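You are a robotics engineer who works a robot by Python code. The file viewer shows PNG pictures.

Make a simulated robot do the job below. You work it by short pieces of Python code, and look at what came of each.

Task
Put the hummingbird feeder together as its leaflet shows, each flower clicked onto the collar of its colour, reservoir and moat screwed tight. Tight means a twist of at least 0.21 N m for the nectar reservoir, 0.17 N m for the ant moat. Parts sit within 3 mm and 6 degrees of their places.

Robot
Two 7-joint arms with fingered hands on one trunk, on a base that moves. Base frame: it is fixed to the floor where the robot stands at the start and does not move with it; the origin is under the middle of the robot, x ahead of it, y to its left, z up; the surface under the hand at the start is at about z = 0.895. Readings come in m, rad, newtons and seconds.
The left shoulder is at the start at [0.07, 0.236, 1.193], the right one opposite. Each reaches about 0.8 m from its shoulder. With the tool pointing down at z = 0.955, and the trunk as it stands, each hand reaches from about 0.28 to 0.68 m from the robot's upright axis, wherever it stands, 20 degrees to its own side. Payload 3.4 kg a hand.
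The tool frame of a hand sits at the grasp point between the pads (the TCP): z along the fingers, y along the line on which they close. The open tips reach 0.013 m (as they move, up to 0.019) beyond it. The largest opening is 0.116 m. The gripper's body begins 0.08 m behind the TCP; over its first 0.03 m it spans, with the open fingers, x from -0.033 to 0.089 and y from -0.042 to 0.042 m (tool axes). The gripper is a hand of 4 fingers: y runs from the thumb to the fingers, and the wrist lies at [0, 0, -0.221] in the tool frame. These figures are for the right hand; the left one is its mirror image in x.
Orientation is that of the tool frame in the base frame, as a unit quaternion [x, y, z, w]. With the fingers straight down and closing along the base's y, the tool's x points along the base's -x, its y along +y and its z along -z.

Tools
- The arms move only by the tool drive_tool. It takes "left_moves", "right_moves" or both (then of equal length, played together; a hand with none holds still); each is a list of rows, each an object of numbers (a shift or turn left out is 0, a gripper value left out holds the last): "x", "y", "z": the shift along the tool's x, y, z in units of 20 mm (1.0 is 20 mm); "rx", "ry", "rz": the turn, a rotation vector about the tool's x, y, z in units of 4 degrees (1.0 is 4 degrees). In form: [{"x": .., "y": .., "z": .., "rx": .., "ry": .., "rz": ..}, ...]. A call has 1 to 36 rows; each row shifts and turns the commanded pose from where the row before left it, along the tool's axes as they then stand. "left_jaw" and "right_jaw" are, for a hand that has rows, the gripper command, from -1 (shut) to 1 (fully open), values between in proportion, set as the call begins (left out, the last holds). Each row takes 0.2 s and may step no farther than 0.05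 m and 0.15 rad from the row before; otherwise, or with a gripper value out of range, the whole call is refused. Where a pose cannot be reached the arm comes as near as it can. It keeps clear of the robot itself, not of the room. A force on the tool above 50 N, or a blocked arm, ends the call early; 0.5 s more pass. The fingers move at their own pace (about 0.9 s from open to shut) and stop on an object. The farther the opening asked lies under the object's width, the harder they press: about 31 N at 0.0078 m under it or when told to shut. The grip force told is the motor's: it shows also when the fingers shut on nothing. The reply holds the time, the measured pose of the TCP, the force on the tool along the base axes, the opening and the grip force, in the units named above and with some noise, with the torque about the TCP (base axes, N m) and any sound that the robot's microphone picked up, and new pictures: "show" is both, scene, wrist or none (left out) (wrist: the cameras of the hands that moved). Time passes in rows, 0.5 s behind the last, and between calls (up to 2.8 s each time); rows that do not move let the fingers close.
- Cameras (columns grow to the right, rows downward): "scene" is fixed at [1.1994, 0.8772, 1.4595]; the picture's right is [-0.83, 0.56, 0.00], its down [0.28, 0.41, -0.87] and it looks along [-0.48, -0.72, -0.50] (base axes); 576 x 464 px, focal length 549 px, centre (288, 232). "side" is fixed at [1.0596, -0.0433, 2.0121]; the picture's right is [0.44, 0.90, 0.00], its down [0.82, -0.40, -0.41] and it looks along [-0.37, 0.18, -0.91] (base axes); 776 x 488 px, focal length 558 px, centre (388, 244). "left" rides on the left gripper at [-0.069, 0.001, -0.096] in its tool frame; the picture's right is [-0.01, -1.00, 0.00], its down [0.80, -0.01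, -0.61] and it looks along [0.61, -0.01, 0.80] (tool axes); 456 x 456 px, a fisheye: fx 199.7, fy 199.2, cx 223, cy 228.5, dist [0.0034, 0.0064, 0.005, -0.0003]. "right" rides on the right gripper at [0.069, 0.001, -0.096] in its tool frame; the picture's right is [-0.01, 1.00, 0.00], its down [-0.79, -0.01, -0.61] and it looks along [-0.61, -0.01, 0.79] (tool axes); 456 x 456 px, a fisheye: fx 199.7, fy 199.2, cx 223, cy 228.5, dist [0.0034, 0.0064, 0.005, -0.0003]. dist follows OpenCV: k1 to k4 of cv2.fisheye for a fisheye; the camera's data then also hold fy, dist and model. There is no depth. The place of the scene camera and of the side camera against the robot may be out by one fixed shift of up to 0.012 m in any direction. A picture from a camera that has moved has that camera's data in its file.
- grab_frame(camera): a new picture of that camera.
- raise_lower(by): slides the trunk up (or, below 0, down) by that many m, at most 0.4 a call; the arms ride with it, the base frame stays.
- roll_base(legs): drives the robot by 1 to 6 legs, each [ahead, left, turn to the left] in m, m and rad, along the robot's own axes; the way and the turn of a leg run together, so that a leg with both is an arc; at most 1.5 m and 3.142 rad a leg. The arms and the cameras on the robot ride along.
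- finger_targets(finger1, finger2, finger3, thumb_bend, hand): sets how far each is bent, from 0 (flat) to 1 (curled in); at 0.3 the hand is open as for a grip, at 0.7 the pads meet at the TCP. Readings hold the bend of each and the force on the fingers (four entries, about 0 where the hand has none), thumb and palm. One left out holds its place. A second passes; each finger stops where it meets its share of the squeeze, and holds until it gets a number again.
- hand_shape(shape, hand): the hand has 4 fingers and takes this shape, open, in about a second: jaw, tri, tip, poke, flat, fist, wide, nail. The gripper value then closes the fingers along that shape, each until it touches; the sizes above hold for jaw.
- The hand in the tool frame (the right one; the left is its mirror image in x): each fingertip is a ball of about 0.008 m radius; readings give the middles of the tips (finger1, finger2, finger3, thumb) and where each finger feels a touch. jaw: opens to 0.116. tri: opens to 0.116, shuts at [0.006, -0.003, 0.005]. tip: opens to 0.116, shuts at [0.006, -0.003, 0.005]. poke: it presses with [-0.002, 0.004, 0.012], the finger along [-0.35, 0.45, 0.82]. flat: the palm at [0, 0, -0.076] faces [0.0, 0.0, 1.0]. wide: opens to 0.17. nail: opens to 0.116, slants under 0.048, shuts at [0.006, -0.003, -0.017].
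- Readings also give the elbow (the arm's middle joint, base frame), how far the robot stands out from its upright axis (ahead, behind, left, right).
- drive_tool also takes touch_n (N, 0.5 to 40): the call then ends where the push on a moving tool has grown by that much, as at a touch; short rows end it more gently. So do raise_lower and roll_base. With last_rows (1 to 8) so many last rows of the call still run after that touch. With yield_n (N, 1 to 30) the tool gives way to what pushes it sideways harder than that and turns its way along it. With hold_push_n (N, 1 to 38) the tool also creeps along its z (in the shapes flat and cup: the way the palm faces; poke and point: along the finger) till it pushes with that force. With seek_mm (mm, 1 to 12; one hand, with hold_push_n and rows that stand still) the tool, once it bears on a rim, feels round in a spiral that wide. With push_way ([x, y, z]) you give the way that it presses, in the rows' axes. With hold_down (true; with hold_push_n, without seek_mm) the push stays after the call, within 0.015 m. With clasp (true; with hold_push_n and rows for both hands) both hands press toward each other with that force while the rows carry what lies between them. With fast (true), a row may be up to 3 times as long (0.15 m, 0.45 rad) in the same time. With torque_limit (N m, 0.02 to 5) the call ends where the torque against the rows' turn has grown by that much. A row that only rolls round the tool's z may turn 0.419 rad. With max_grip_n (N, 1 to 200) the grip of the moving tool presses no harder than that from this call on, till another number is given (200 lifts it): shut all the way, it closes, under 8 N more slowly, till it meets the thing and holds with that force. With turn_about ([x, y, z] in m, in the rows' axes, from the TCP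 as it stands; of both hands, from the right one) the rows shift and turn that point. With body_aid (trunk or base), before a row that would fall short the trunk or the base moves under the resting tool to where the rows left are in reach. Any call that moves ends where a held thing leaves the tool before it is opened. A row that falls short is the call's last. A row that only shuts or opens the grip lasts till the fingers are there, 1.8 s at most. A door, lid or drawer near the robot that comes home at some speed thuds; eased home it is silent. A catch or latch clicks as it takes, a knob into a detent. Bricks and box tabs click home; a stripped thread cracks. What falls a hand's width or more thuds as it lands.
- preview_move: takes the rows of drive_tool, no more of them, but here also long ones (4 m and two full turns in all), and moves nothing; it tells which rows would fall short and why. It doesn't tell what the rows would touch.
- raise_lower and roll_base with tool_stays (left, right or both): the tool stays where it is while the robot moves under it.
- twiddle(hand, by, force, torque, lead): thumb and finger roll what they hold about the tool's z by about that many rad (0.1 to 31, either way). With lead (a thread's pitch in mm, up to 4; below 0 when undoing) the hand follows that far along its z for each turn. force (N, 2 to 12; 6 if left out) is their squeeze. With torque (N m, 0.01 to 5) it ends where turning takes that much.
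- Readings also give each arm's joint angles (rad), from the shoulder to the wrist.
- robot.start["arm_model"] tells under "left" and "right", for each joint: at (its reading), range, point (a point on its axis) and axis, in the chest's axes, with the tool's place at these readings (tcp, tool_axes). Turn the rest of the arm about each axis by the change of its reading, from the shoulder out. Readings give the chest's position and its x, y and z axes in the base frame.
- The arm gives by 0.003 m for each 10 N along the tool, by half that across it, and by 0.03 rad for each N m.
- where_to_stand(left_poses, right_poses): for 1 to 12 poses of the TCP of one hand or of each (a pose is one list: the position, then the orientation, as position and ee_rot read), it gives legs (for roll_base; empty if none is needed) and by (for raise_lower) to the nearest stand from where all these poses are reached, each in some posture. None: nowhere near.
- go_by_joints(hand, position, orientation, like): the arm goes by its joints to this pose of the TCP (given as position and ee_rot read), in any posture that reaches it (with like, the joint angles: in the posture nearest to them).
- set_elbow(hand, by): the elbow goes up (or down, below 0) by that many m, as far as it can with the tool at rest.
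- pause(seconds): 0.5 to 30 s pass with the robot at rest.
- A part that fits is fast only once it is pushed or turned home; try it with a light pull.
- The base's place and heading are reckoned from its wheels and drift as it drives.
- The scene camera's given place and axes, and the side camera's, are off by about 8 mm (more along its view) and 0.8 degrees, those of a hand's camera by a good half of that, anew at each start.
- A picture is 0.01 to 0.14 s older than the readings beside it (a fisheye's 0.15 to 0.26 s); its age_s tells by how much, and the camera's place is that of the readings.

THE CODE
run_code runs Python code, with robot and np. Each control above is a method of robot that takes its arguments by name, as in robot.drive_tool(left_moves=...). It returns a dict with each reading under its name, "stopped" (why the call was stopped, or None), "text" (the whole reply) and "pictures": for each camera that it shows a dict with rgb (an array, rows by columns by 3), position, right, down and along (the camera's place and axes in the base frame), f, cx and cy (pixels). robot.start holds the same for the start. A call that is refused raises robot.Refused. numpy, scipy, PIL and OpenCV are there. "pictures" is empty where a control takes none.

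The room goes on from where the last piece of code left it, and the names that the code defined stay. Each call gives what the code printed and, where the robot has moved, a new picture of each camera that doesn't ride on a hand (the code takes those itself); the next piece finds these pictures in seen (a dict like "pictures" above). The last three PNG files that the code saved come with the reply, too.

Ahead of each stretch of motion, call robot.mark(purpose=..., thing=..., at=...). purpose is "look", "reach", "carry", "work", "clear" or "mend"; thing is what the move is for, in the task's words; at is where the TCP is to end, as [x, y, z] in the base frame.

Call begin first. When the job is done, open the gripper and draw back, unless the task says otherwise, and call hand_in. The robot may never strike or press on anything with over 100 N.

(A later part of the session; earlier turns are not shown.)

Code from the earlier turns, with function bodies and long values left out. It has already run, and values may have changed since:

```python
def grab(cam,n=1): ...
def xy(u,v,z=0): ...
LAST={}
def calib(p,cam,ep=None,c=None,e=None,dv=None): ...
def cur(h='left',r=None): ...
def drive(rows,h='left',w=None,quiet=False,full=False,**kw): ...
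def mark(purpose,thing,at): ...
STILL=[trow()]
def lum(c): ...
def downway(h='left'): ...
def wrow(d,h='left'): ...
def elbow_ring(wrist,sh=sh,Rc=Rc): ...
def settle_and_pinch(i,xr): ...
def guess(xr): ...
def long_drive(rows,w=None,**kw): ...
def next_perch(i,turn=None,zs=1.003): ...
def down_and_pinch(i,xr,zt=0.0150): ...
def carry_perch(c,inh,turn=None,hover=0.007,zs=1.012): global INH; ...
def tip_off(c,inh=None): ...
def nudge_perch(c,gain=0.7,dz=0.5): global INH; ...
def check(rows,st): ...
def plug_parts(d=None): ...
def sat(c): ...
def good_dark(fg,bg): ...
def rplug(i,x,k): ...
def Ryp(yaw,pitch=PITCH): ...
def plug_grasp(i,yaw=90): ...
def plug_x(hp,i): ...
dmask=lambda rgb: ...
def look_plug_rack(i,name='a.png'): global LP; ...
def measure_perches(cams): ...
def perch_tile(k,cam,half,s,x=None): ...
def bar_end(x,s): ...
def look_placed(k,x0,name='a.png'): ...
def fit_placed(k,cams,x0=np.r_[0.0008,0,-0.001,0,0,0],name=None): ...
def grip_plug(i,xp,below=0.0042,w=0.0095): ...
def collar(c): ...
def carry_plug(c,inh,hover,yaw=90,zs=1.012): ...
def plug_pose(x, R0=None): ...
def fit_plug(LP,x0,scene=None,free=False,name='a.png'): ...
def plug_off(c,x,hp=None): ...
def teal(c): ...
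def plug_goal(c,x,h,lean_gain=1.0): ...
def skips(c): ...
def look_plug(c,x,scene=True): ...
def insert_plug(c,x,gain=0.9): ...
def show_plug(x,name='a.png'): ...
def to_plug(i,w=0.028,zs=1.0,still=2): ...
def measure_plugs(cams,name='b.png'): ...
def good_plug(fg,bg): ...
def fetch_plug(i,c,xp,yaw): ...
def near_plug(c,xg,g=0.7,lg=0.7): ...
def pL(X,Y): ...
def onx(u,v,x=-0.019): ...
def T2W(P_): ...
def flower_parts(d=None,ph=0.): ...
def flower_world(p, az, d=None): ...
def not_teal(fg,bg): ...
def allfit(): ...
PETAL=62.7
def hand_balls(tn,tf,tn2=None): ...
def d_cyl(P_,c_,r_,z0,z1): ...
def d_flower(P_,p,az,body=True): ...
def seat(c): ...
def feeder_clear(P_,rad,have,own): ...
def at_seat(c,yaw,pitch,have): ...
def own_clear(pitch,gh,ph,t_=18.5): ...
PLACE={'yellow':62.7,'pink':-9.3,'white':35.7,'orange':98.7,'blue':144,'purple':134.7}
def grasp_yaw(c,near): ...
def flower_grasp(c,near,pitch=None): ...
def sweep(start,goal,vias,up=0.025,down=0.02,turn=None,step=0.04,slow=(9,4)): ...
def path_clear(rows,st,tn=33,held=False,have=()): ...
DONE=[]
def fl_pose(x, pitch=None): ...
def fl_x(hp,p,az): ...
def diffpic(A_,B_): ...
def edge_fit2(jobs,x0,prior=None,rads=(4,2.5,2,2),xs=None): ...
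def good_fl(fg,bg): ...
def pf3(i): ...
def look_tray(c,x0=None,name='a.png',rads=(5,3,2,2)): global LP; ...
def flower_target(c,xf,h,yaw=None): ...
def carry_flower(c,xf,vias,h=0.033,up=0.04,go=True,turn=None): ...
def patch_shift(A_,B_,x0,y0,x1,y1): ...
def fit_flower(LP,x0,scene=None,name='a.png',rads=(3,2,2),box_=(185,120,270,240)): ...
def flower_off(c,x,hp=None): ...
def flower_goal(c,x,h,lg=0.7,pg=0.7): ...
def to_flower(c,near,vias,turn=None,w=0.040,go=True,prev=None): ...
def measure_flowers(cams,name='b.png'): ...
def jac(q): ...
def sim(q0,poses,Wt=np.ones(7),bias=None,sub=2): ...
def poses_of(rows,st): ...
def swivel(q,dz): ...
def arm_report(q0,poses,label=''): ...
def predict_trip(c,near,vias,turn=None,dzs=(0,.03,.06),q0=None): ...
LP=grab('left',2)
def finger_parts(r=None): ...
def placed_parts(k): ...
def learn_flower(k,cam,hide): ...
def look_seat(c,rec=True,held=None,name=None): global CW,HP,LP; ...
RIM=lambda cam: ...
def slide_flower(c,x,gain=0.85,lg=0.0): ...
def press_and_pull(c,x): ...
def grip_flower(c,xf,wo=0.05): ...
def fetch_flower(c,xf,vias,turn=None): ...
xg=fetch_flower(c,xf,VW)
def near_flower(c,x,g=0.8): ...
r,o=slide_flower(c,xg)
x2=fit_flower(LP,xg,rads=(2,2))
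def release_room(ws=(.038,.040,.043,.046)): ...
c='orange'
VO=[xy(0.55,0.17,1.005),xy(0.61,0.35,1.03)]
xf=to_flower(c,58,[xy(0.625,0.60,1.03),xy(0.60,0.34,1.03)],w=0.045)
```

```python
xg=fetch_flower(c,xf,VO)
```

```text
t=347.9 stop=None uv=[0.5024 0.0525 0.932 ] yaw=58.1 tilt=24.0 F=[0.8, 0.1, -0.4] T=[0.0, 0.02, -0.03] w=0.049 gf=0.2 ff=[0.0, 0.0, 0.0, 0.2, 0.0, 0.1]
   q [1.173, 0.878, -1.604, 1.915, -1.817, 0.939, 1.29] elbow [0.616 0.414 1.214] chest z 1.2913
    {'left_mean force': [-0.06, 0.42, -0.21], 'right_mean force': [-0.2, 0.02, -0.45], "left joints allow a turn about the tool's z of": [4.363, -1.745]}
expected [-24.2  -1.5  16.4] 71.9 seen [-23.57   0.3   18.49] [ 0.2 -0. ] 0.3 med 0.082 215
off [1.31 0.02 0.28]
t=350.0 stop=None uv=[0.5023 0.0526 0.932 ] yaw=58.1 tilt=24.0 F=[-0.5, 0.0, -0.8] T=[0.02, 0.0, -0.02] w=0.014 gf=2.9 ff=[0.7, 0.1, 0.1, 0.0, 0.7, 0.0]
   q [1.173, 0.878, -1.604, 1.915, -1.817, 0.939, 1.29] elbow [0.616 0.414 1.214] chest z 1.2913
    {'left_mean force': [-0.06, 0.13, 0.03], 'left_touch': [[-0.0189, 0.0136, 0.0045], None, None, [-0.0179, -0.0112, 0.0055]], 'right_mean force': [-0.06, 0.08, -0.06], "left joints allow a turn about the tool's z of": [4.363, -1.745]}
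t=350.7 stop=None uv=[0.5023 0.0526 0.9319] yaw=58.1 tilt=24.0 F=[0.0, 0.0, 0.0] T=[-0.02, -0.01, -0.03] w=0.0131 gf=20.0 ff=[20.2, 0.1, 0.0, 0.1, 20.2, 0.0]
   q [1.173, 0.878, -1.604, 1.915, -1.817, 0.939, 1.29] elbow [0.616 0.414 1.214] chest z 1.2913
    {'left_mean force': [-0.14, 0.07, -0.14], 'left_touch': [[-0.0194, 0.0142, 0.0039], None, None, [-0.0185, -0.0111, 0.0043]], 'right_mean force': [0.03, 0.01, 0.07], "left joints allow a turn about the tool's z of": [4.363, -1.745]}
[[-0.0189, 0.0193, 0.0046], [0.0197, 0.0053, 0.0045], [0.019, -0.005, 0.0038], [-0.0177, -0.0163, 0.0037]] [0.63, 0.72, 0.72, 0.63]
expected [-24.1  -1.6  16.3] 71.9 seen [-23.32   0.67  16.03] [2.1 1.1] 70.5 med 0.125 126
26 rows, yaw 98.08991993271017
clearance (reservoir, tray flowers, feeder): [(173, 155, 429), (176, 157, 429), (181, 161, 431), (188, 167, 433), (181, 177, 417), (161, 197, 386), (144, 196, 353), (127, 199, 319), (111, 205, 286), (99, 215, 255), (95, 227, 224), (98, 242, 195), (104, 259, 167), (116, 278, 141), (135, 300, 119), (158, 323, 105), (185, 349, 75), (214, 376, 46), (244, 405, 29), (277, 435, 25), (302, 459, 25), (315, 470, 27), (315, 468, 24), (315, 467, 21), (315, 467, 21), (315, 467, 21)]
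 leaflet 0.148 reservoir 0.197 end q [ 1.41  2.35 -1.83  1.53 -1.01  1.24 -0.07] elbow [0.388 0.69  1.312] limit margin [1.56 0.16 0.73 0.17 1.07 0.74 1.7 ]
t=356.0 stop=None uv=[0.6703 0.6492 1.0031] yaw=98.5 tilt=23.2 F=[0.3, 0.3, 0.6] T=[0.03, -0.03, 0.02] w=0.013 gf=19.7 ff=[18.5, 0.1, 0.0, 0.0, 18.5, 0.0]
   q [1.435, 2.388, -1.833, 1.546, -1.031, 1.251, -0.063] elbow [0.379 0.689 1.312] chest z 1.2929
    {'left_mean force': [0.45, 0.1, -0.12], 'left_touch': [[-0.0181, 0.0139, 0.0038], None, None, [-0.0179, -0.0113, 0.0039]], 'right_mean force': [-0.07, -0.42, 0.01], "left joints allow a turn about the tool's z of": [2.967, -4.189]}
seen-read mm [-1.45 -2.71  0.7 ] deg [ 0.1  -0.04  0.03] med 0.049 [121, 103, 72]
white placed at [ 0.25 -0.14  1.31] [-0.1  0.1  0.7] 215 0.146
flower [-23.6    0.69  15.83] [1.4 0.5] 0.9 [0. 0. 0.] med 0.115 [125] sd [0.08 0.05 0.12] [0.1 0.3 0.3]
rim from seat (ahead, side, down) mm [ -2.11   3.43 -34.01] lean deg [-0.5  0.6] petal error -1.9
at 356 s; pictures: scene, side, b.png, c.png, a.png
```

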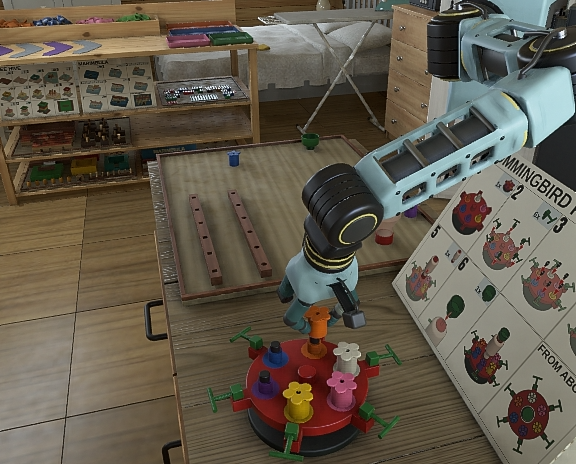

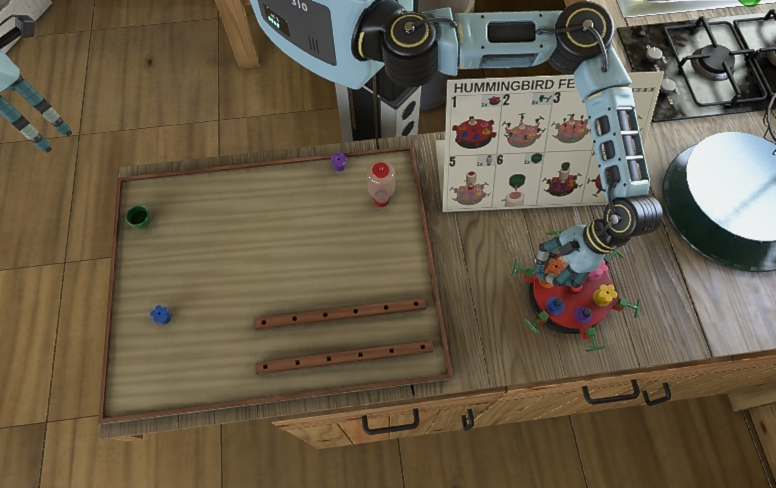

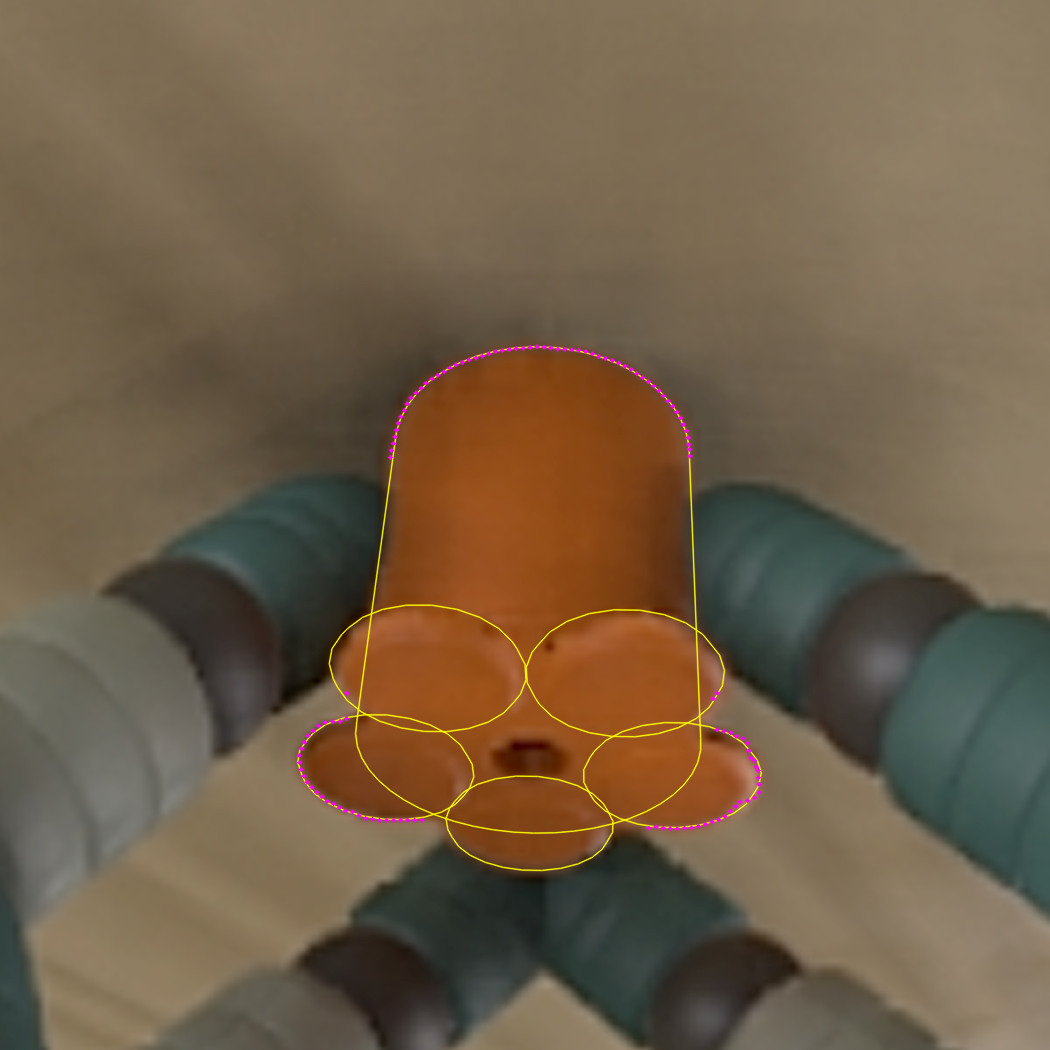

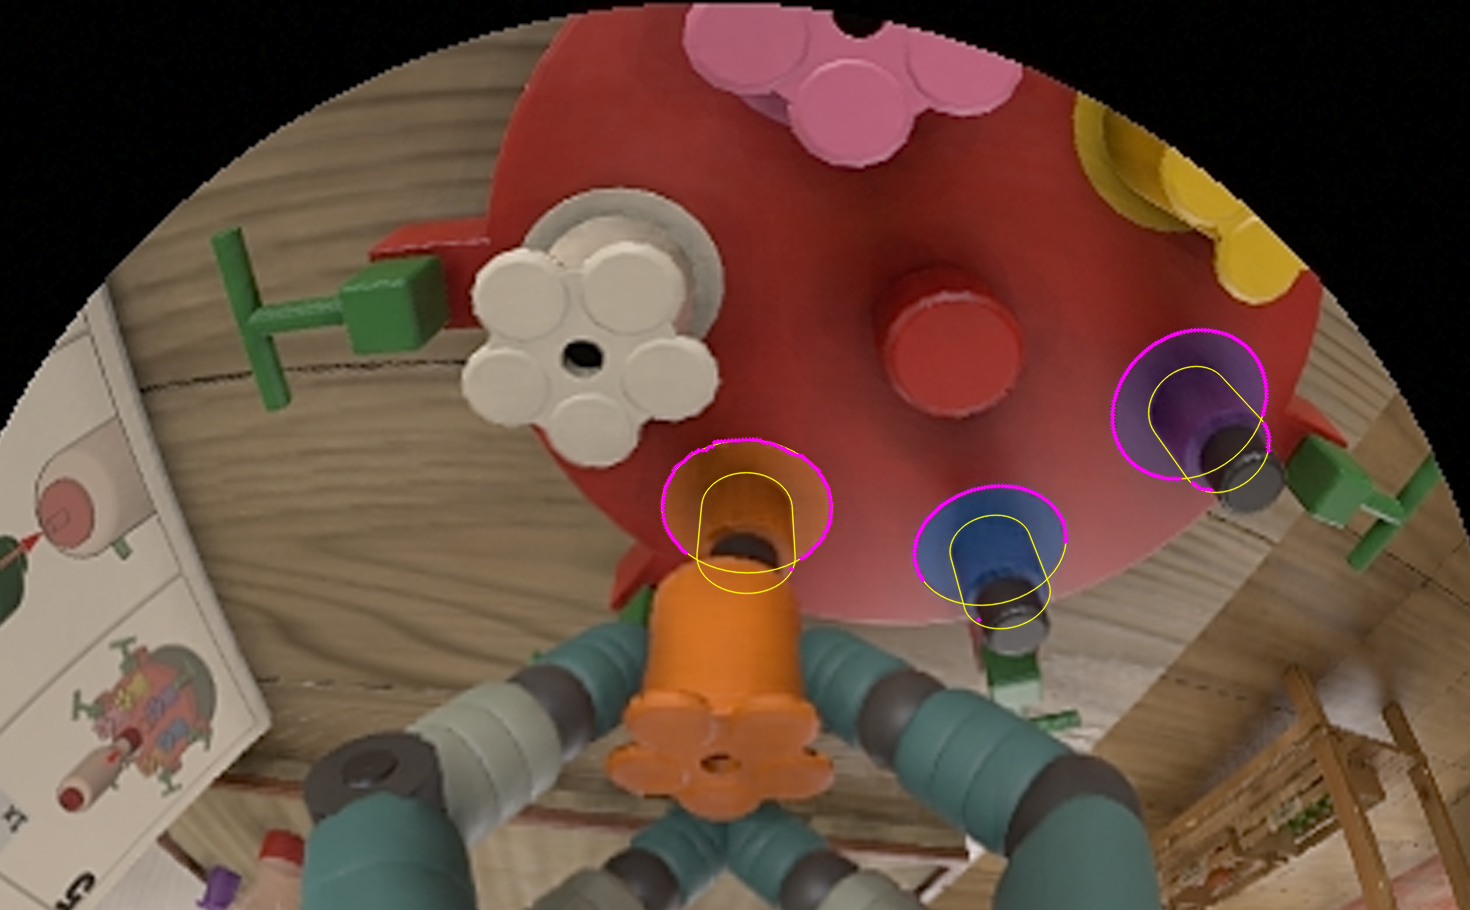

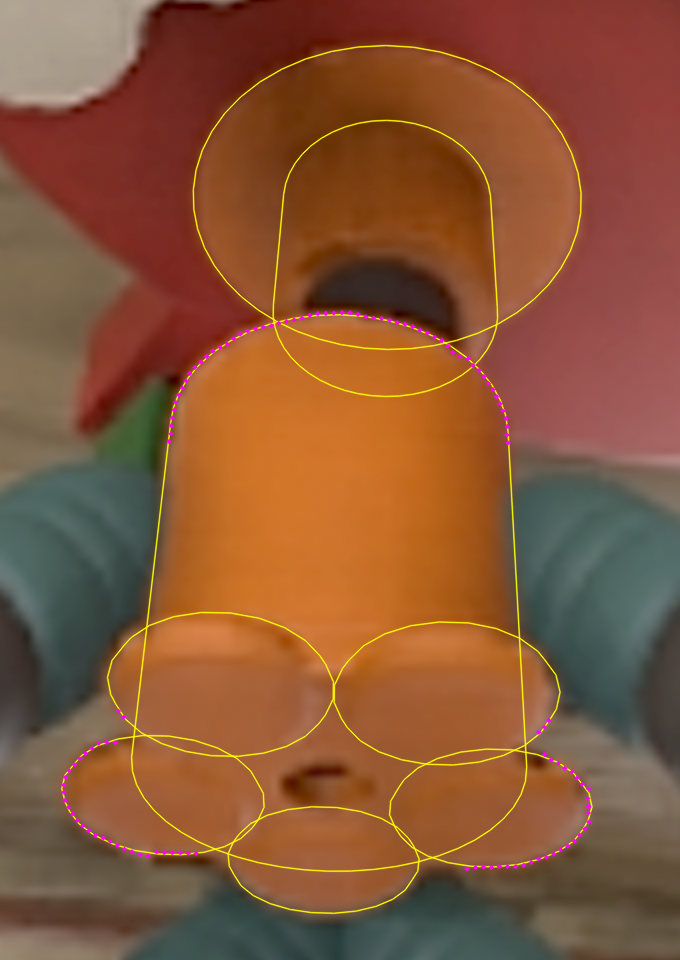

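```python
o=near_flower(c,xg,g=0.75); x2=fit_flower(LP,xg,rads=(2,2)); o2=flower_off(c,x2)
```

```text
rim from seat (ahead, side, down) mm [ -2.11   3.43 -34.01] lean deg [-0.5  0.6] petal error -1.9
t=357.6 stop=None uv=[0.6743 0.6488 0.9893] yaw=99.3 tilt=23.2 F=[-0.1, -1.1, 0.6] T=[0.0, -0.01, 0.03] w=0.013 gf=19.8 ff=[18.5, 0.0, 0.0, 0.0, 18.5, 0.0]
   q [1.454, 2.372, -1.876, 1.531, -1.03, 1.208, -0.063] elbow [0.382 0.691 1.304] chest z 1.2929
    {'left_mean force': [-0.51, 0.28, 0.26], 'left_touch': [[-0.0183, 0.0145, 0.0045], None, None, [-0.0183, -0.0114, 0.0041]], 'right_mean force': [0.25, 0.09, -0.15], "left joints allow a turn about the tool's z of": [2.967, -4.189]}
seen-read mm [-2.03 -2.55 -0.44] deg [-0.03  0.    0.13] med 0.082 [111, 250, 88, 55]
rim from seat (ahead, side, down) mm [ -0.57   0.41 -19.6 ] lean deg [-0.3  0.2] petal error -0.7
flower [-23.71   0.67  15.61] [1.7 0.2] 71.6 [0. 0. 0.] med 0.119 [126] sd [0.08 0.05 0.12] [0.1 0.3 0.3]
rim from seat (ahead, side, down) mm [ -0.75   0.38 -19.76] lean deg [-0.5 -0.1] petal error 0.6
at 358 s; pictures: scene, side, b.png, a.png
```

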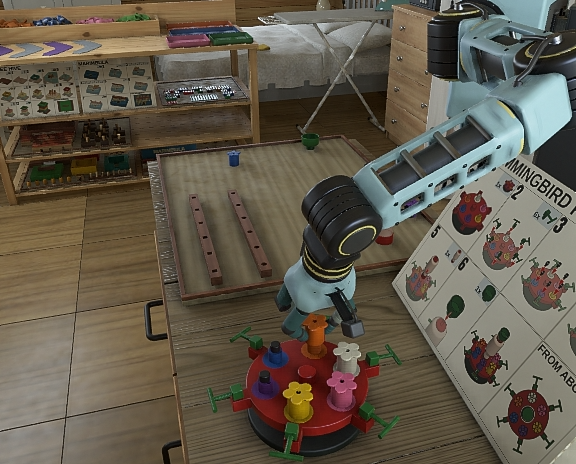

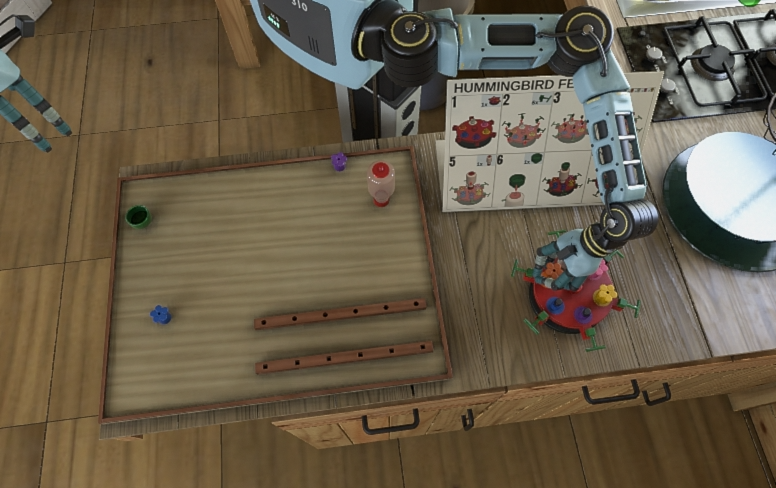

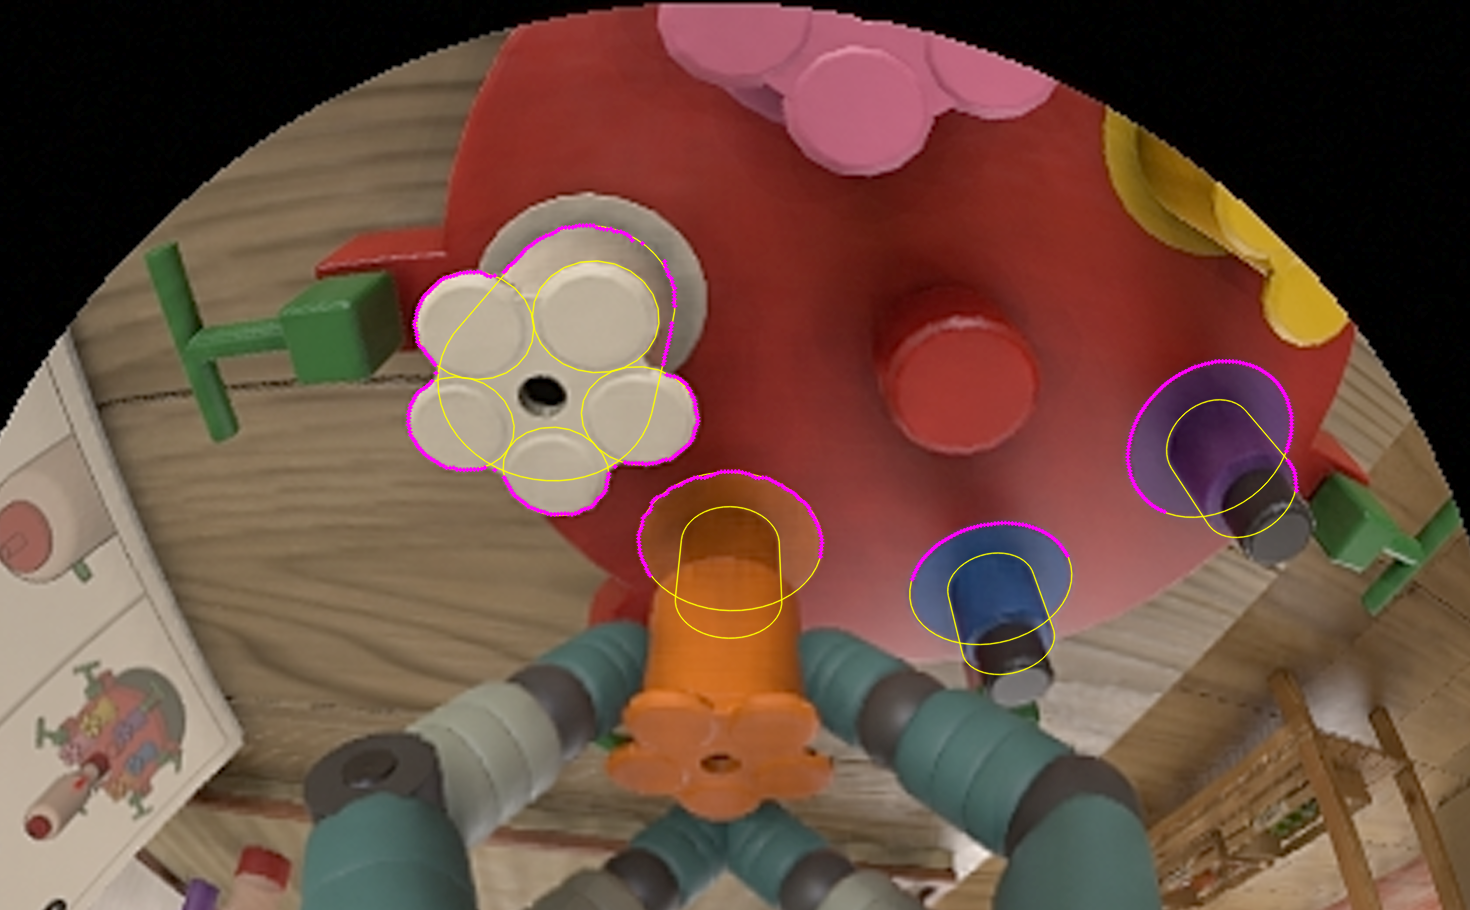

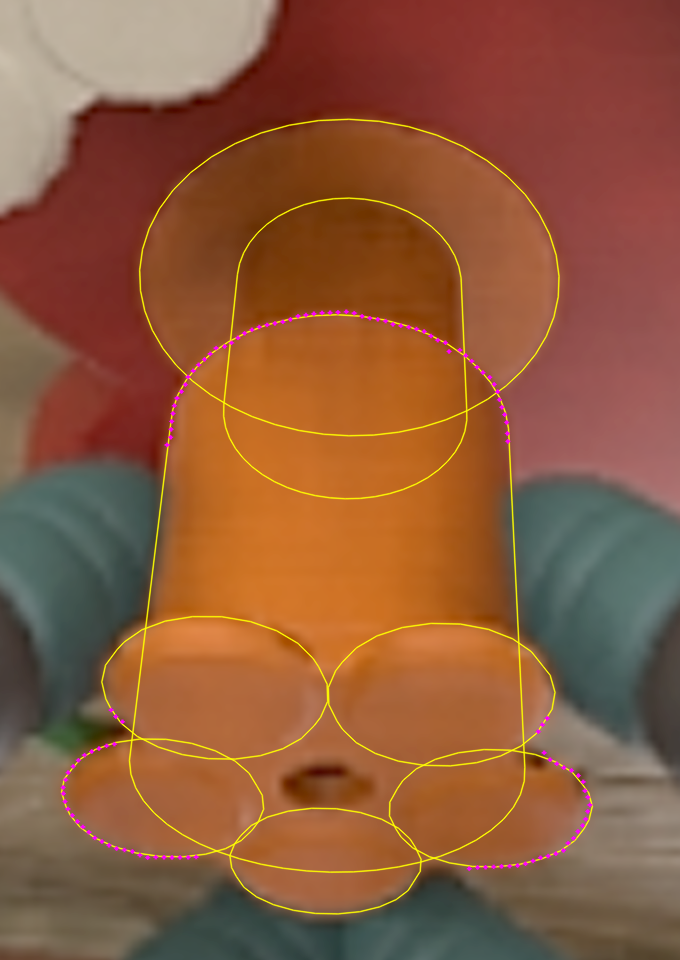

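```python
r,o=slide_flower(c,xg)
if o[0][2]>-4 and np.hypot(*o[0][:2])<1.6:
    res=press_and_pull(c,xg); print(res)
x2=fit_flower(LP,xg,rads=(2,2)); o2=flower_off(c,x2)
release_room()
```

```text
t=359.9 stop=None uv=[0.6742 0.6476 0.9748] yaw=99.3 tilt=23.2 F=[-0.2, -0.1, -0.2] T=[-0.02, -0.01, 0.01] w=0.0129 gf=20.5 ff=[19.3, 0.0, 0.0, 0.1, 19.2, 0.0]
   q [1.473, 2.353, -1.929, 1.515, -1.028, 1.173, -0.079] elbow [0.386 0.69  1.3  ] chest z 1.2929
    {'left_touch': [[-0.019, 0.0142, 0.0048], None, None, [-0.0188, -0.0109, 0.0038]], "left joints allow a turn about the tool's z of": [2.967, -4.014]}
seen-read mm [-0.72 -2.35 -0.41] deg [-0.04  0.    0.17] med 0.124 [110, 281, 63, 28]
rim from seat (ahead, side, down) mm [ 0.51 -0.27 -4.04] lean deg [-0.2  0.2] petal error -0.7
flower [-24.13   0.65  15.76] [ 1.1 -0.4] 70.6 [0. 0. 0.] med 0.126 [124] sd [0.08 0.05 0.12] [0.2 0.4 0.3]
rim from seat (ahead, side, down) mm [-0.   -0.31 -3.89] lean deg [-1.2  0.4] petal error 1.6
0.038 own 0.0 others (np.float64(6.2), 'blue')
0.04 own 1.0 others (np.float64(5.5), 'blue')
0.043 own 2.4 others (np.float64(4.5), 'blue')
0.046 own 3.9 others (np.float64(3.6), 'blue')
at 360 s; pictures: scene, side, a.png
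```

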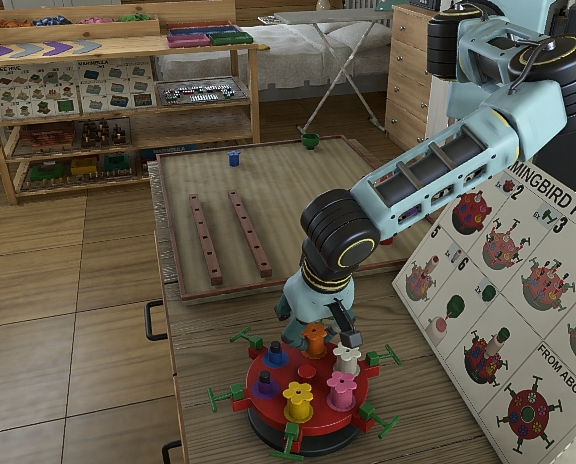

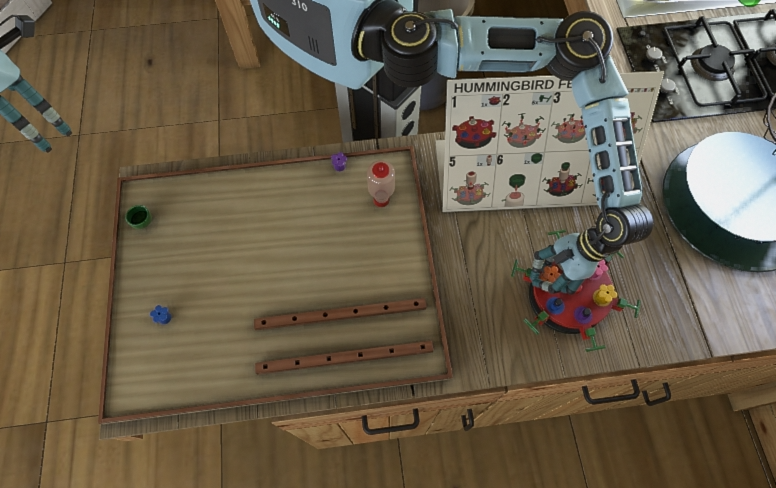

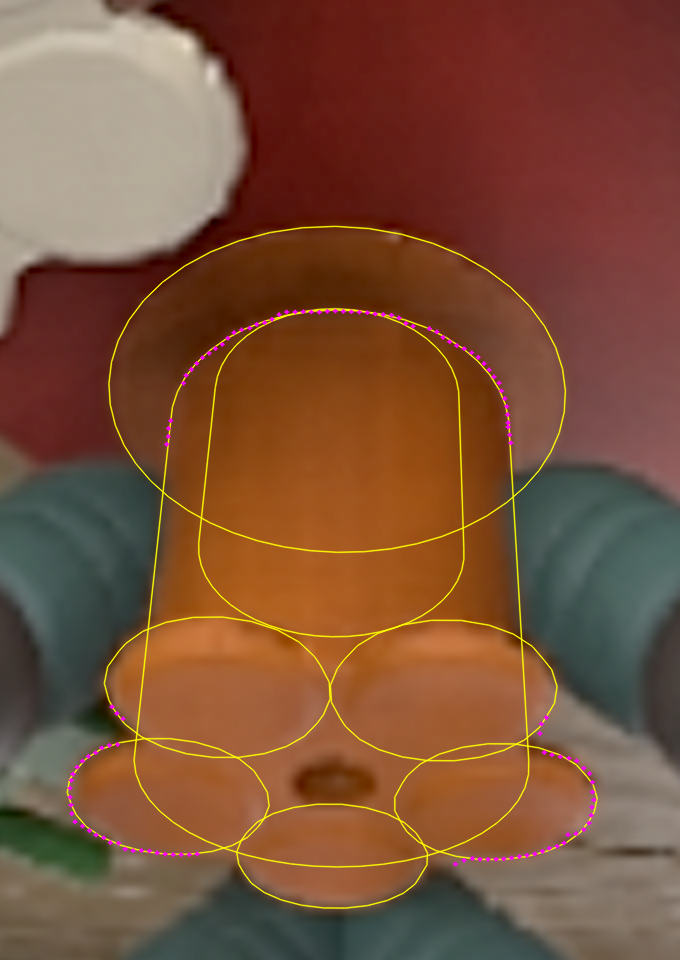

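```python
def press_and_pull(c,x,dz=0.3):
    F=np.array(LAST['left_contact_force']); mark('work',c+' flower',cur()[0]-[0,0,0.0012+dz/1000])
    r=drive([wrow([F[0]*.15,F[1]*.15,-dz])]+STILL*4,hold_push_n=12,push_way=downway())
    snap='snap' in str(r.get('heard','')); print('snap:',snap)
    if not snap: return False
    F=np.array(r['left_contact_force']); up=F[2]/2.3+0.8
    r=drive([wrow([F[0]*.12,F[1]*.12,up*.45]),wrow([F[0]*.05,F[1]*.05,up*.35]),wrow([0,0,up*.2])]+STILL*2)
    look_seat(c,rec=False,held=x); flower_off(c,x); return r['left_mean force'][2]
res=press_and_pull(c,xg,1.2); print(res); release_room()
```

```text
t=361.1 stop=None uv=[0.6734 0.6472 0.9702] yaw=99.5 tilt=23.0 F=[-1.0, 2.7, 9.8] T=[0.2, 0.02, 0.04] w=0.0134 gf=20.2 ff=[22.1, 0.0, 0.0, 0.1, 20.1, 0.0]
   q [1.478, 2.34, -1.943, 1.501, -1.028, 1.162, -0.082] elbow [0.391 0.689 1.299] chest z 1.2923
    {'left_mean force': [-0.73, 2.03, 8.88], 'left_touch': [[-0.0193, 0.0146, 0.0042], None, None, [-0.0178, -0.0114, 0.0044]], 'right_mean force': [0.08, 0.32, 0.19], "left joints allow a turn about the tool's z of": [2.967, -4.014], 'heard': 'snap'}
snap: True
t=362.2 stop=None uv=[0.6737 0.6471 0.971 ] yaw=99.7 tilt=23.1 F=[-0.9, 2.3, -1.3] T=[0.0, 0.02, 0.09] w=0.0132 gf=19.5 ff=[20.4, 0.1, 0.0, 0.0, 19.2, 0.0]
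   q [1.471, 2.351, -1.934, 1.513, -1.026, 1.166, -0.08] elbow [0.39  0.689 1.303] chest z 1.2913
    {'left_mean force': [-2.06, 1.51, -0.86], 'left_touch': [[-0.0194, 0.0144, 0.0034], None, None, [-0.0185, -0.0109, 0.0044]], 'right_mean force': [-0.27, -0.22, 0.35], "left joints allow a turn about the tool's z of": [2.967, -4.014]}
seen-read mm [-1.38 -1.66 -0.61] deg [-0.02  0.01  0.09] med 0.123 [106, 304, 57, 25]
rim from seat (ahead, side, down) mm [-0.03  0.   -1.19] lean deg [-0.3  0.2] petal error -0.5
-0.86
0.038 own 0.4 others (np.float64(4.5), 'top')
0.04 own 1.3 others (np.float64(4.4), 'top')
0.043 own 2.8 others (np.float64(4.4), 'top')
0.046 own 4.3 others (np.float64(3.6), 'blue')
at 362 s; pictures: scene, side
```

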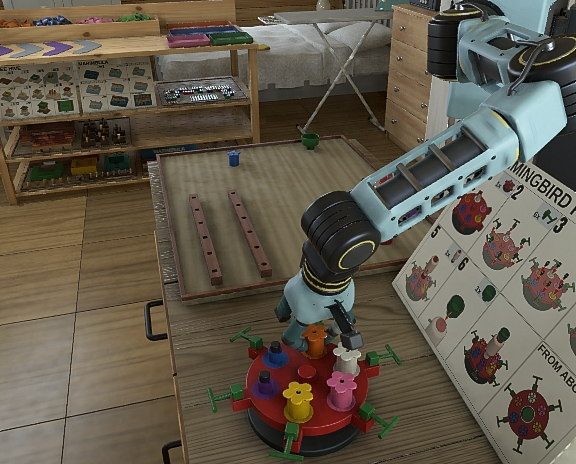

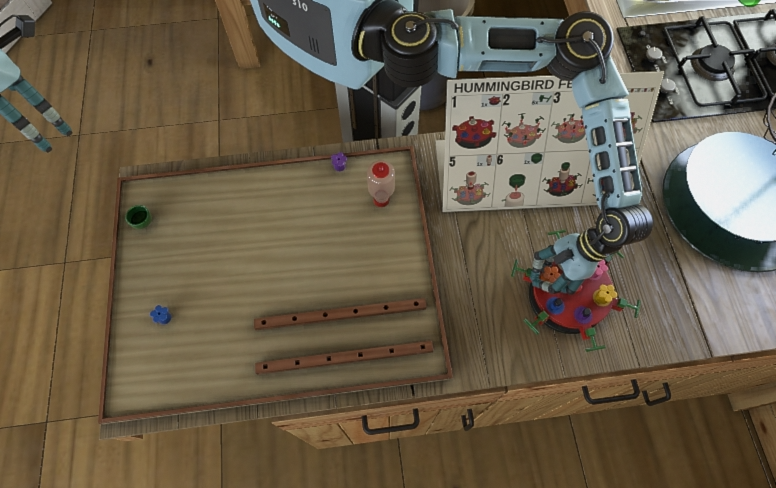

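```python
r=drive([wrow([-0.3,0.2,0.9])]+STILL*2); look_seat(c,rec=False,held=xg); flower_off(c,xg)
DONE.append('orange'); c='blue'
VB=[xy(0.66,0.10,1.005),xy(0.69,0.38,1.03)]
for pl,near in((134.7,118),(170.7,154),(170.7,82)):
    PLACE['blue']=pl; print('----',pl,near,at_seat('blue',pl,24,DONE))
    try:
        rows,st=to_flower(c,near,[xy(0.675,0.55,1.03),xy(0.68,0.25,1.03)],go=False,w=0.044)
        q1=arm_report(LAST['left_joint angles'],poses_of(rows,st),'to blue')
        qs=predict_trip(c,near,VB,q0=q1,dzs=(0,))
    except AssertionError as e: print(str(e)[:300])
```

```text
t=362.9 stop=None uv=[0.6738 0.6473 0.9712] yaw=99.5 tilt=23.3 F=[-1.8, 2.8, -3.6] T=[-0.03, 0.02, 0.07] w=0.0131 gf=20.1 ff=[20.5, 0.1, 0.0, 0.0, 18.5, 0.0]
   q [1.473, 2.351, -1.934, 1.51, -1.023, 1.168, -0.082] elbow [0.389 0.69  1.3  ] chest z 1.2913
    {'left_mean force': [-1.84, 0.64, -3.32], 'left_touch': [[-0.0192, 0.0144, 0.0041], None, None, [-0.0182, -0.0107, 0.004]], 'right_mean force': [-0.05, 0.2, 0.19], "left joints allow a turn about the tool's z of": [2.967, -4.014]}
seen-read mm [-1.22 -2.03 -0.71] deg [ 0.05 -0.02  0.2 ] med 0.13 [104, 303, 55, 25]
rim from seat (ahead, side, down) mm [-0.03  0.02 -1.45] lean deg [-0.3  0.2] petal error -0.5
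---- 134.7 118 [(np.float64(3.6), 'orange'), (np.float64(3.3), 'purple')]
33 rows; yaw 118.6
clearance (reservoir, tray flowers, feeder): [(309, 456, 4), (309, 456, 4), (309, 457, 5), (309, 458, 2), (309, 460, 6), (309, 461, 11), (295, 450, 18), (270, 428, 40), (242, 405, 52), (217, 382, 73), (196, 361, 102), (181, 343, 110), (170, 328, 127), (161, 313, 151), (158, 302, 179), (163, 295, 210), (169, 293, 244), (170, 294, 278), (176, 259, 313), (187, 222, 349), (204, 186, 384), (224, 150, 420), (248, 115, 457), (275, 84, 494), (305, 61, 530), (335, 40, 568), (355, 30, 596), (366, 28, 610), (364, 21, 609), (362, 17, 607), (361, 14, 606), (361, 14, 606), (361, 14, 606)]
to blue leaflet 0.143 reservoir 0.196 end q [ 1.26  0.17 -1.39  0.84 -2.06  1.08  2.02] elbow [0.546 0.242 1.213] limit margin [1.49 0.17 0.63 0.31 0.8  0.77 0.88]
blue elbow+0 leaflet 0.148 reservoir 0.187 end q [ 1.42  2.31 -1.92  1.55 -1.05  0.85  0.56] elbow [0.399 0.689 1.306] limit margin [1.55 0.18 0.64 0.2  0.75 0.8  0.68]
---- 170.7 154 [(np.float64(7.3), 'top'), (np.float64(6.5), 'perch')]
33 rows; yaw 154.6
clearance (reservoir, tray flowers, feeder): [(309, 456, 4), (309, 456, 4), (309, 457, 5), (309, 458, 2), (309, 460, 6), (309, 461, 11), (295, 450, 17), (269, 428, 39), (241, 405, 52), (216, 381, 74), (196, 360, 103), (180, 341, 114), (165, 323, 133), (157, 308, 159), (158, 299, 189), (150, 294, 223), (145, 293, 258), (147, 287, 295), (157, 259, 332), (173, 222, 370), (195, 186, 409), (221, 151, 448), (251, 117, 487), (284, 86, 526), (318, 56, 566), (350, 36, 605), (373, 30, 632), (385, 28, 645), (383, 21, 642), (381, 17, 641), (380, 14, 640), (380, 14, 640), (380, 14, 640)]
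to blue leaflet 0.143 reservoir 0.193 end q [ 1.25 -0.02 -1.32  0.64 -2.33  1.25  2.65] elbow [0.508 0.207 1.214] limit margin [1.49 0.15 0.63 0.24 0.53 0.56 0.3 ]
blue elbow+0 leaflet 0.169 reservoir 0.188 end q [ 1.1   2.31 -1.86  1.76 -1.3   0.48  1.52] elbow [0.408 0.679 1.359] limit margin [ 1.71  0.15  0.71  0.1   0.52  0.47 -0.  ]
---- 170.7 82 [(np.float64(7.3), 'top'), (np.float64(6.5), 'perch')]
33 rows; yaw 82.6
clearance (reservoir, tray flowers, feeder): [(309, 456, 4), (309, 456, 4), (309, 457, 5), (309, 458, 2), (309, 460, 6), (309, 461, 11), (296, 450, 18), (271, 428, 41), (244, 405, 51), (219, 382, 71), (198, 362, 100), (182, 345, 111), (171, 330, 128), (167, 319, 151), (165, 311, 179), (167, 304, 210), (176, 300, 243), (189, 299, 276), (207, 267, 311), (219, 230, 345), (233, 194, 380), (251, 159, 415), (273, 124, 450), (297, 93, 486), (324, 68, 522), (349, 48, 558), (368, 33, 585), (378, 28, 599), (376, 21, 598), (374, 17, 597), (373, 14, 597), (373, 14, 597), (373, 14, 597)]
to blue leaflet 0.143 reservoir 0.203 end q [ 1.3   0.15 -1.42  0.65 -1.64  1.04  1.11] elbow [0.544 0.235 1.222] limit margin [1.49 0.18 0.63 0.4  1.17 0.77 1.57]
blue elbow+0 leaflet 0.146 reservoir 0.194 end q [ 1.42  2.38 -1.92  1.76 -1.54  0.69  1.57] elbow [0.378 0.692 1.309] limit margin [1.55 0.12 0.65 0.22 1.02 0.86 0.93]
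at 363 s; pictures: scene, side
```

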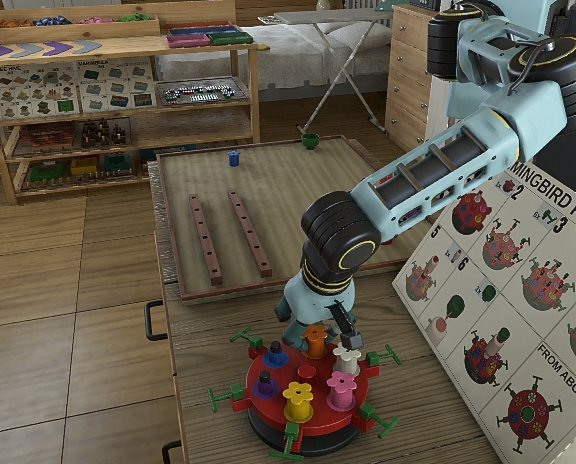

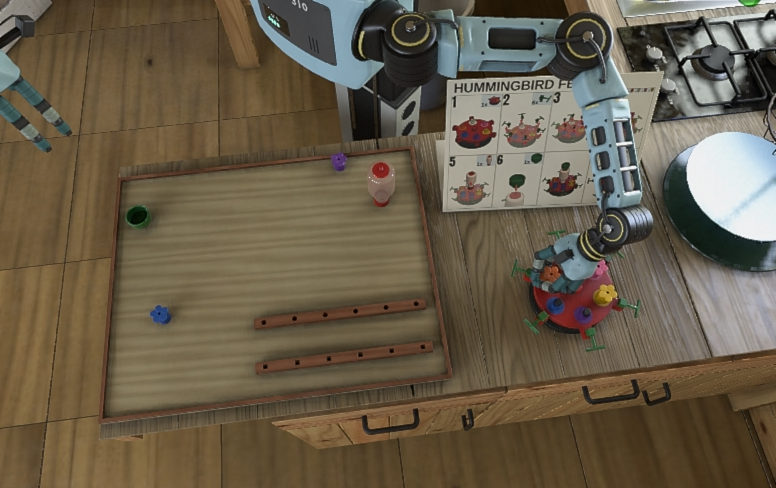

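```python
PLACE['blue']=170.7
xf=to_flower(c,82,[xy(0.675,0.55,1.03),xy(0.68,0.25,1.03)],w=0.044)
measure_flowers([calib(grab('scene',6),'scene'),calib(grab('side',6),'side')])
```

```text
33 rows; yaw 82.6
clearance (reservoir, tray flowers, feeder): [(309, 456, 4), (309, 456, 4), (309, 457, 5), (309, 458, 2), (309, 460, 6), (309, 461, 11), (296, 450, 18), (271, 428, 41), (244, 405, 51), (219, 382, 71), (198, 362, 100), (182, 345, 111), (171, 330, 128), (167, 319, 151), (165, 311, 179), (167, 304, 210), (176, 300, 243), (189, 299, 276), (207, 267, 311), (219, 230, 345), (233, 194, 380), (251, 159, 415), (273, 124, 450), (297, 93, 486), (324, 68, 522), (349, 48, 558), (368, 33, 585), (378, 28, 599), (376, 21, 598), (374, 17, 597), (373, 14, 597), (373, 14, 597), (373, 14, 597)]
t=372.1 stop=None uv=[ 0.6401 -0.1381  0.9668] yaw=82.4 tilt=23.7 F=[0.0, 0.2, -0.7] T=[0.0, 0.02, -0.05] w=0.0448 gf=0.0 ff=[0.0, 0.0, 0.0, 0.1, 0.0, 0.1]
   q [1.306, 0.19, -1.44, 0.717, -1.646, 1.037, 1.155] elbow [0.551 0.242 1.223] chest z 1.2908
    {'left_mean force': [-0.14, 0.07, -0.12], 'right_mean force': [-0.01, 0.12, -0.03], "left joints allow a turn about the tool's z of": [4.014, -1.745]}
expected [-39.4   3.4  47.3] 0.1 seen [-39.58   3.54  49.4 ] [-0.5  0.3] 72.0 med 0.081 172
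yellow off mm [ 0.04 -0.38  1.41] deg [-0.5 -1.2 -0.6] [89, 49]
pink off mm [0.43 0.4  1.36] deg [-0.4  0.2 -0.1] [93, 41]
white off mm [ 0.02 -0.25  1.28] deg [-0.2 -1.3 -0.1] [66, 39]
orange off mm [-0.12  0.68  1.28] deg [ 0.2 -0.  -1.3] [79, 41]
at 372 s; pictures: scene, side, a.png, b.png
```

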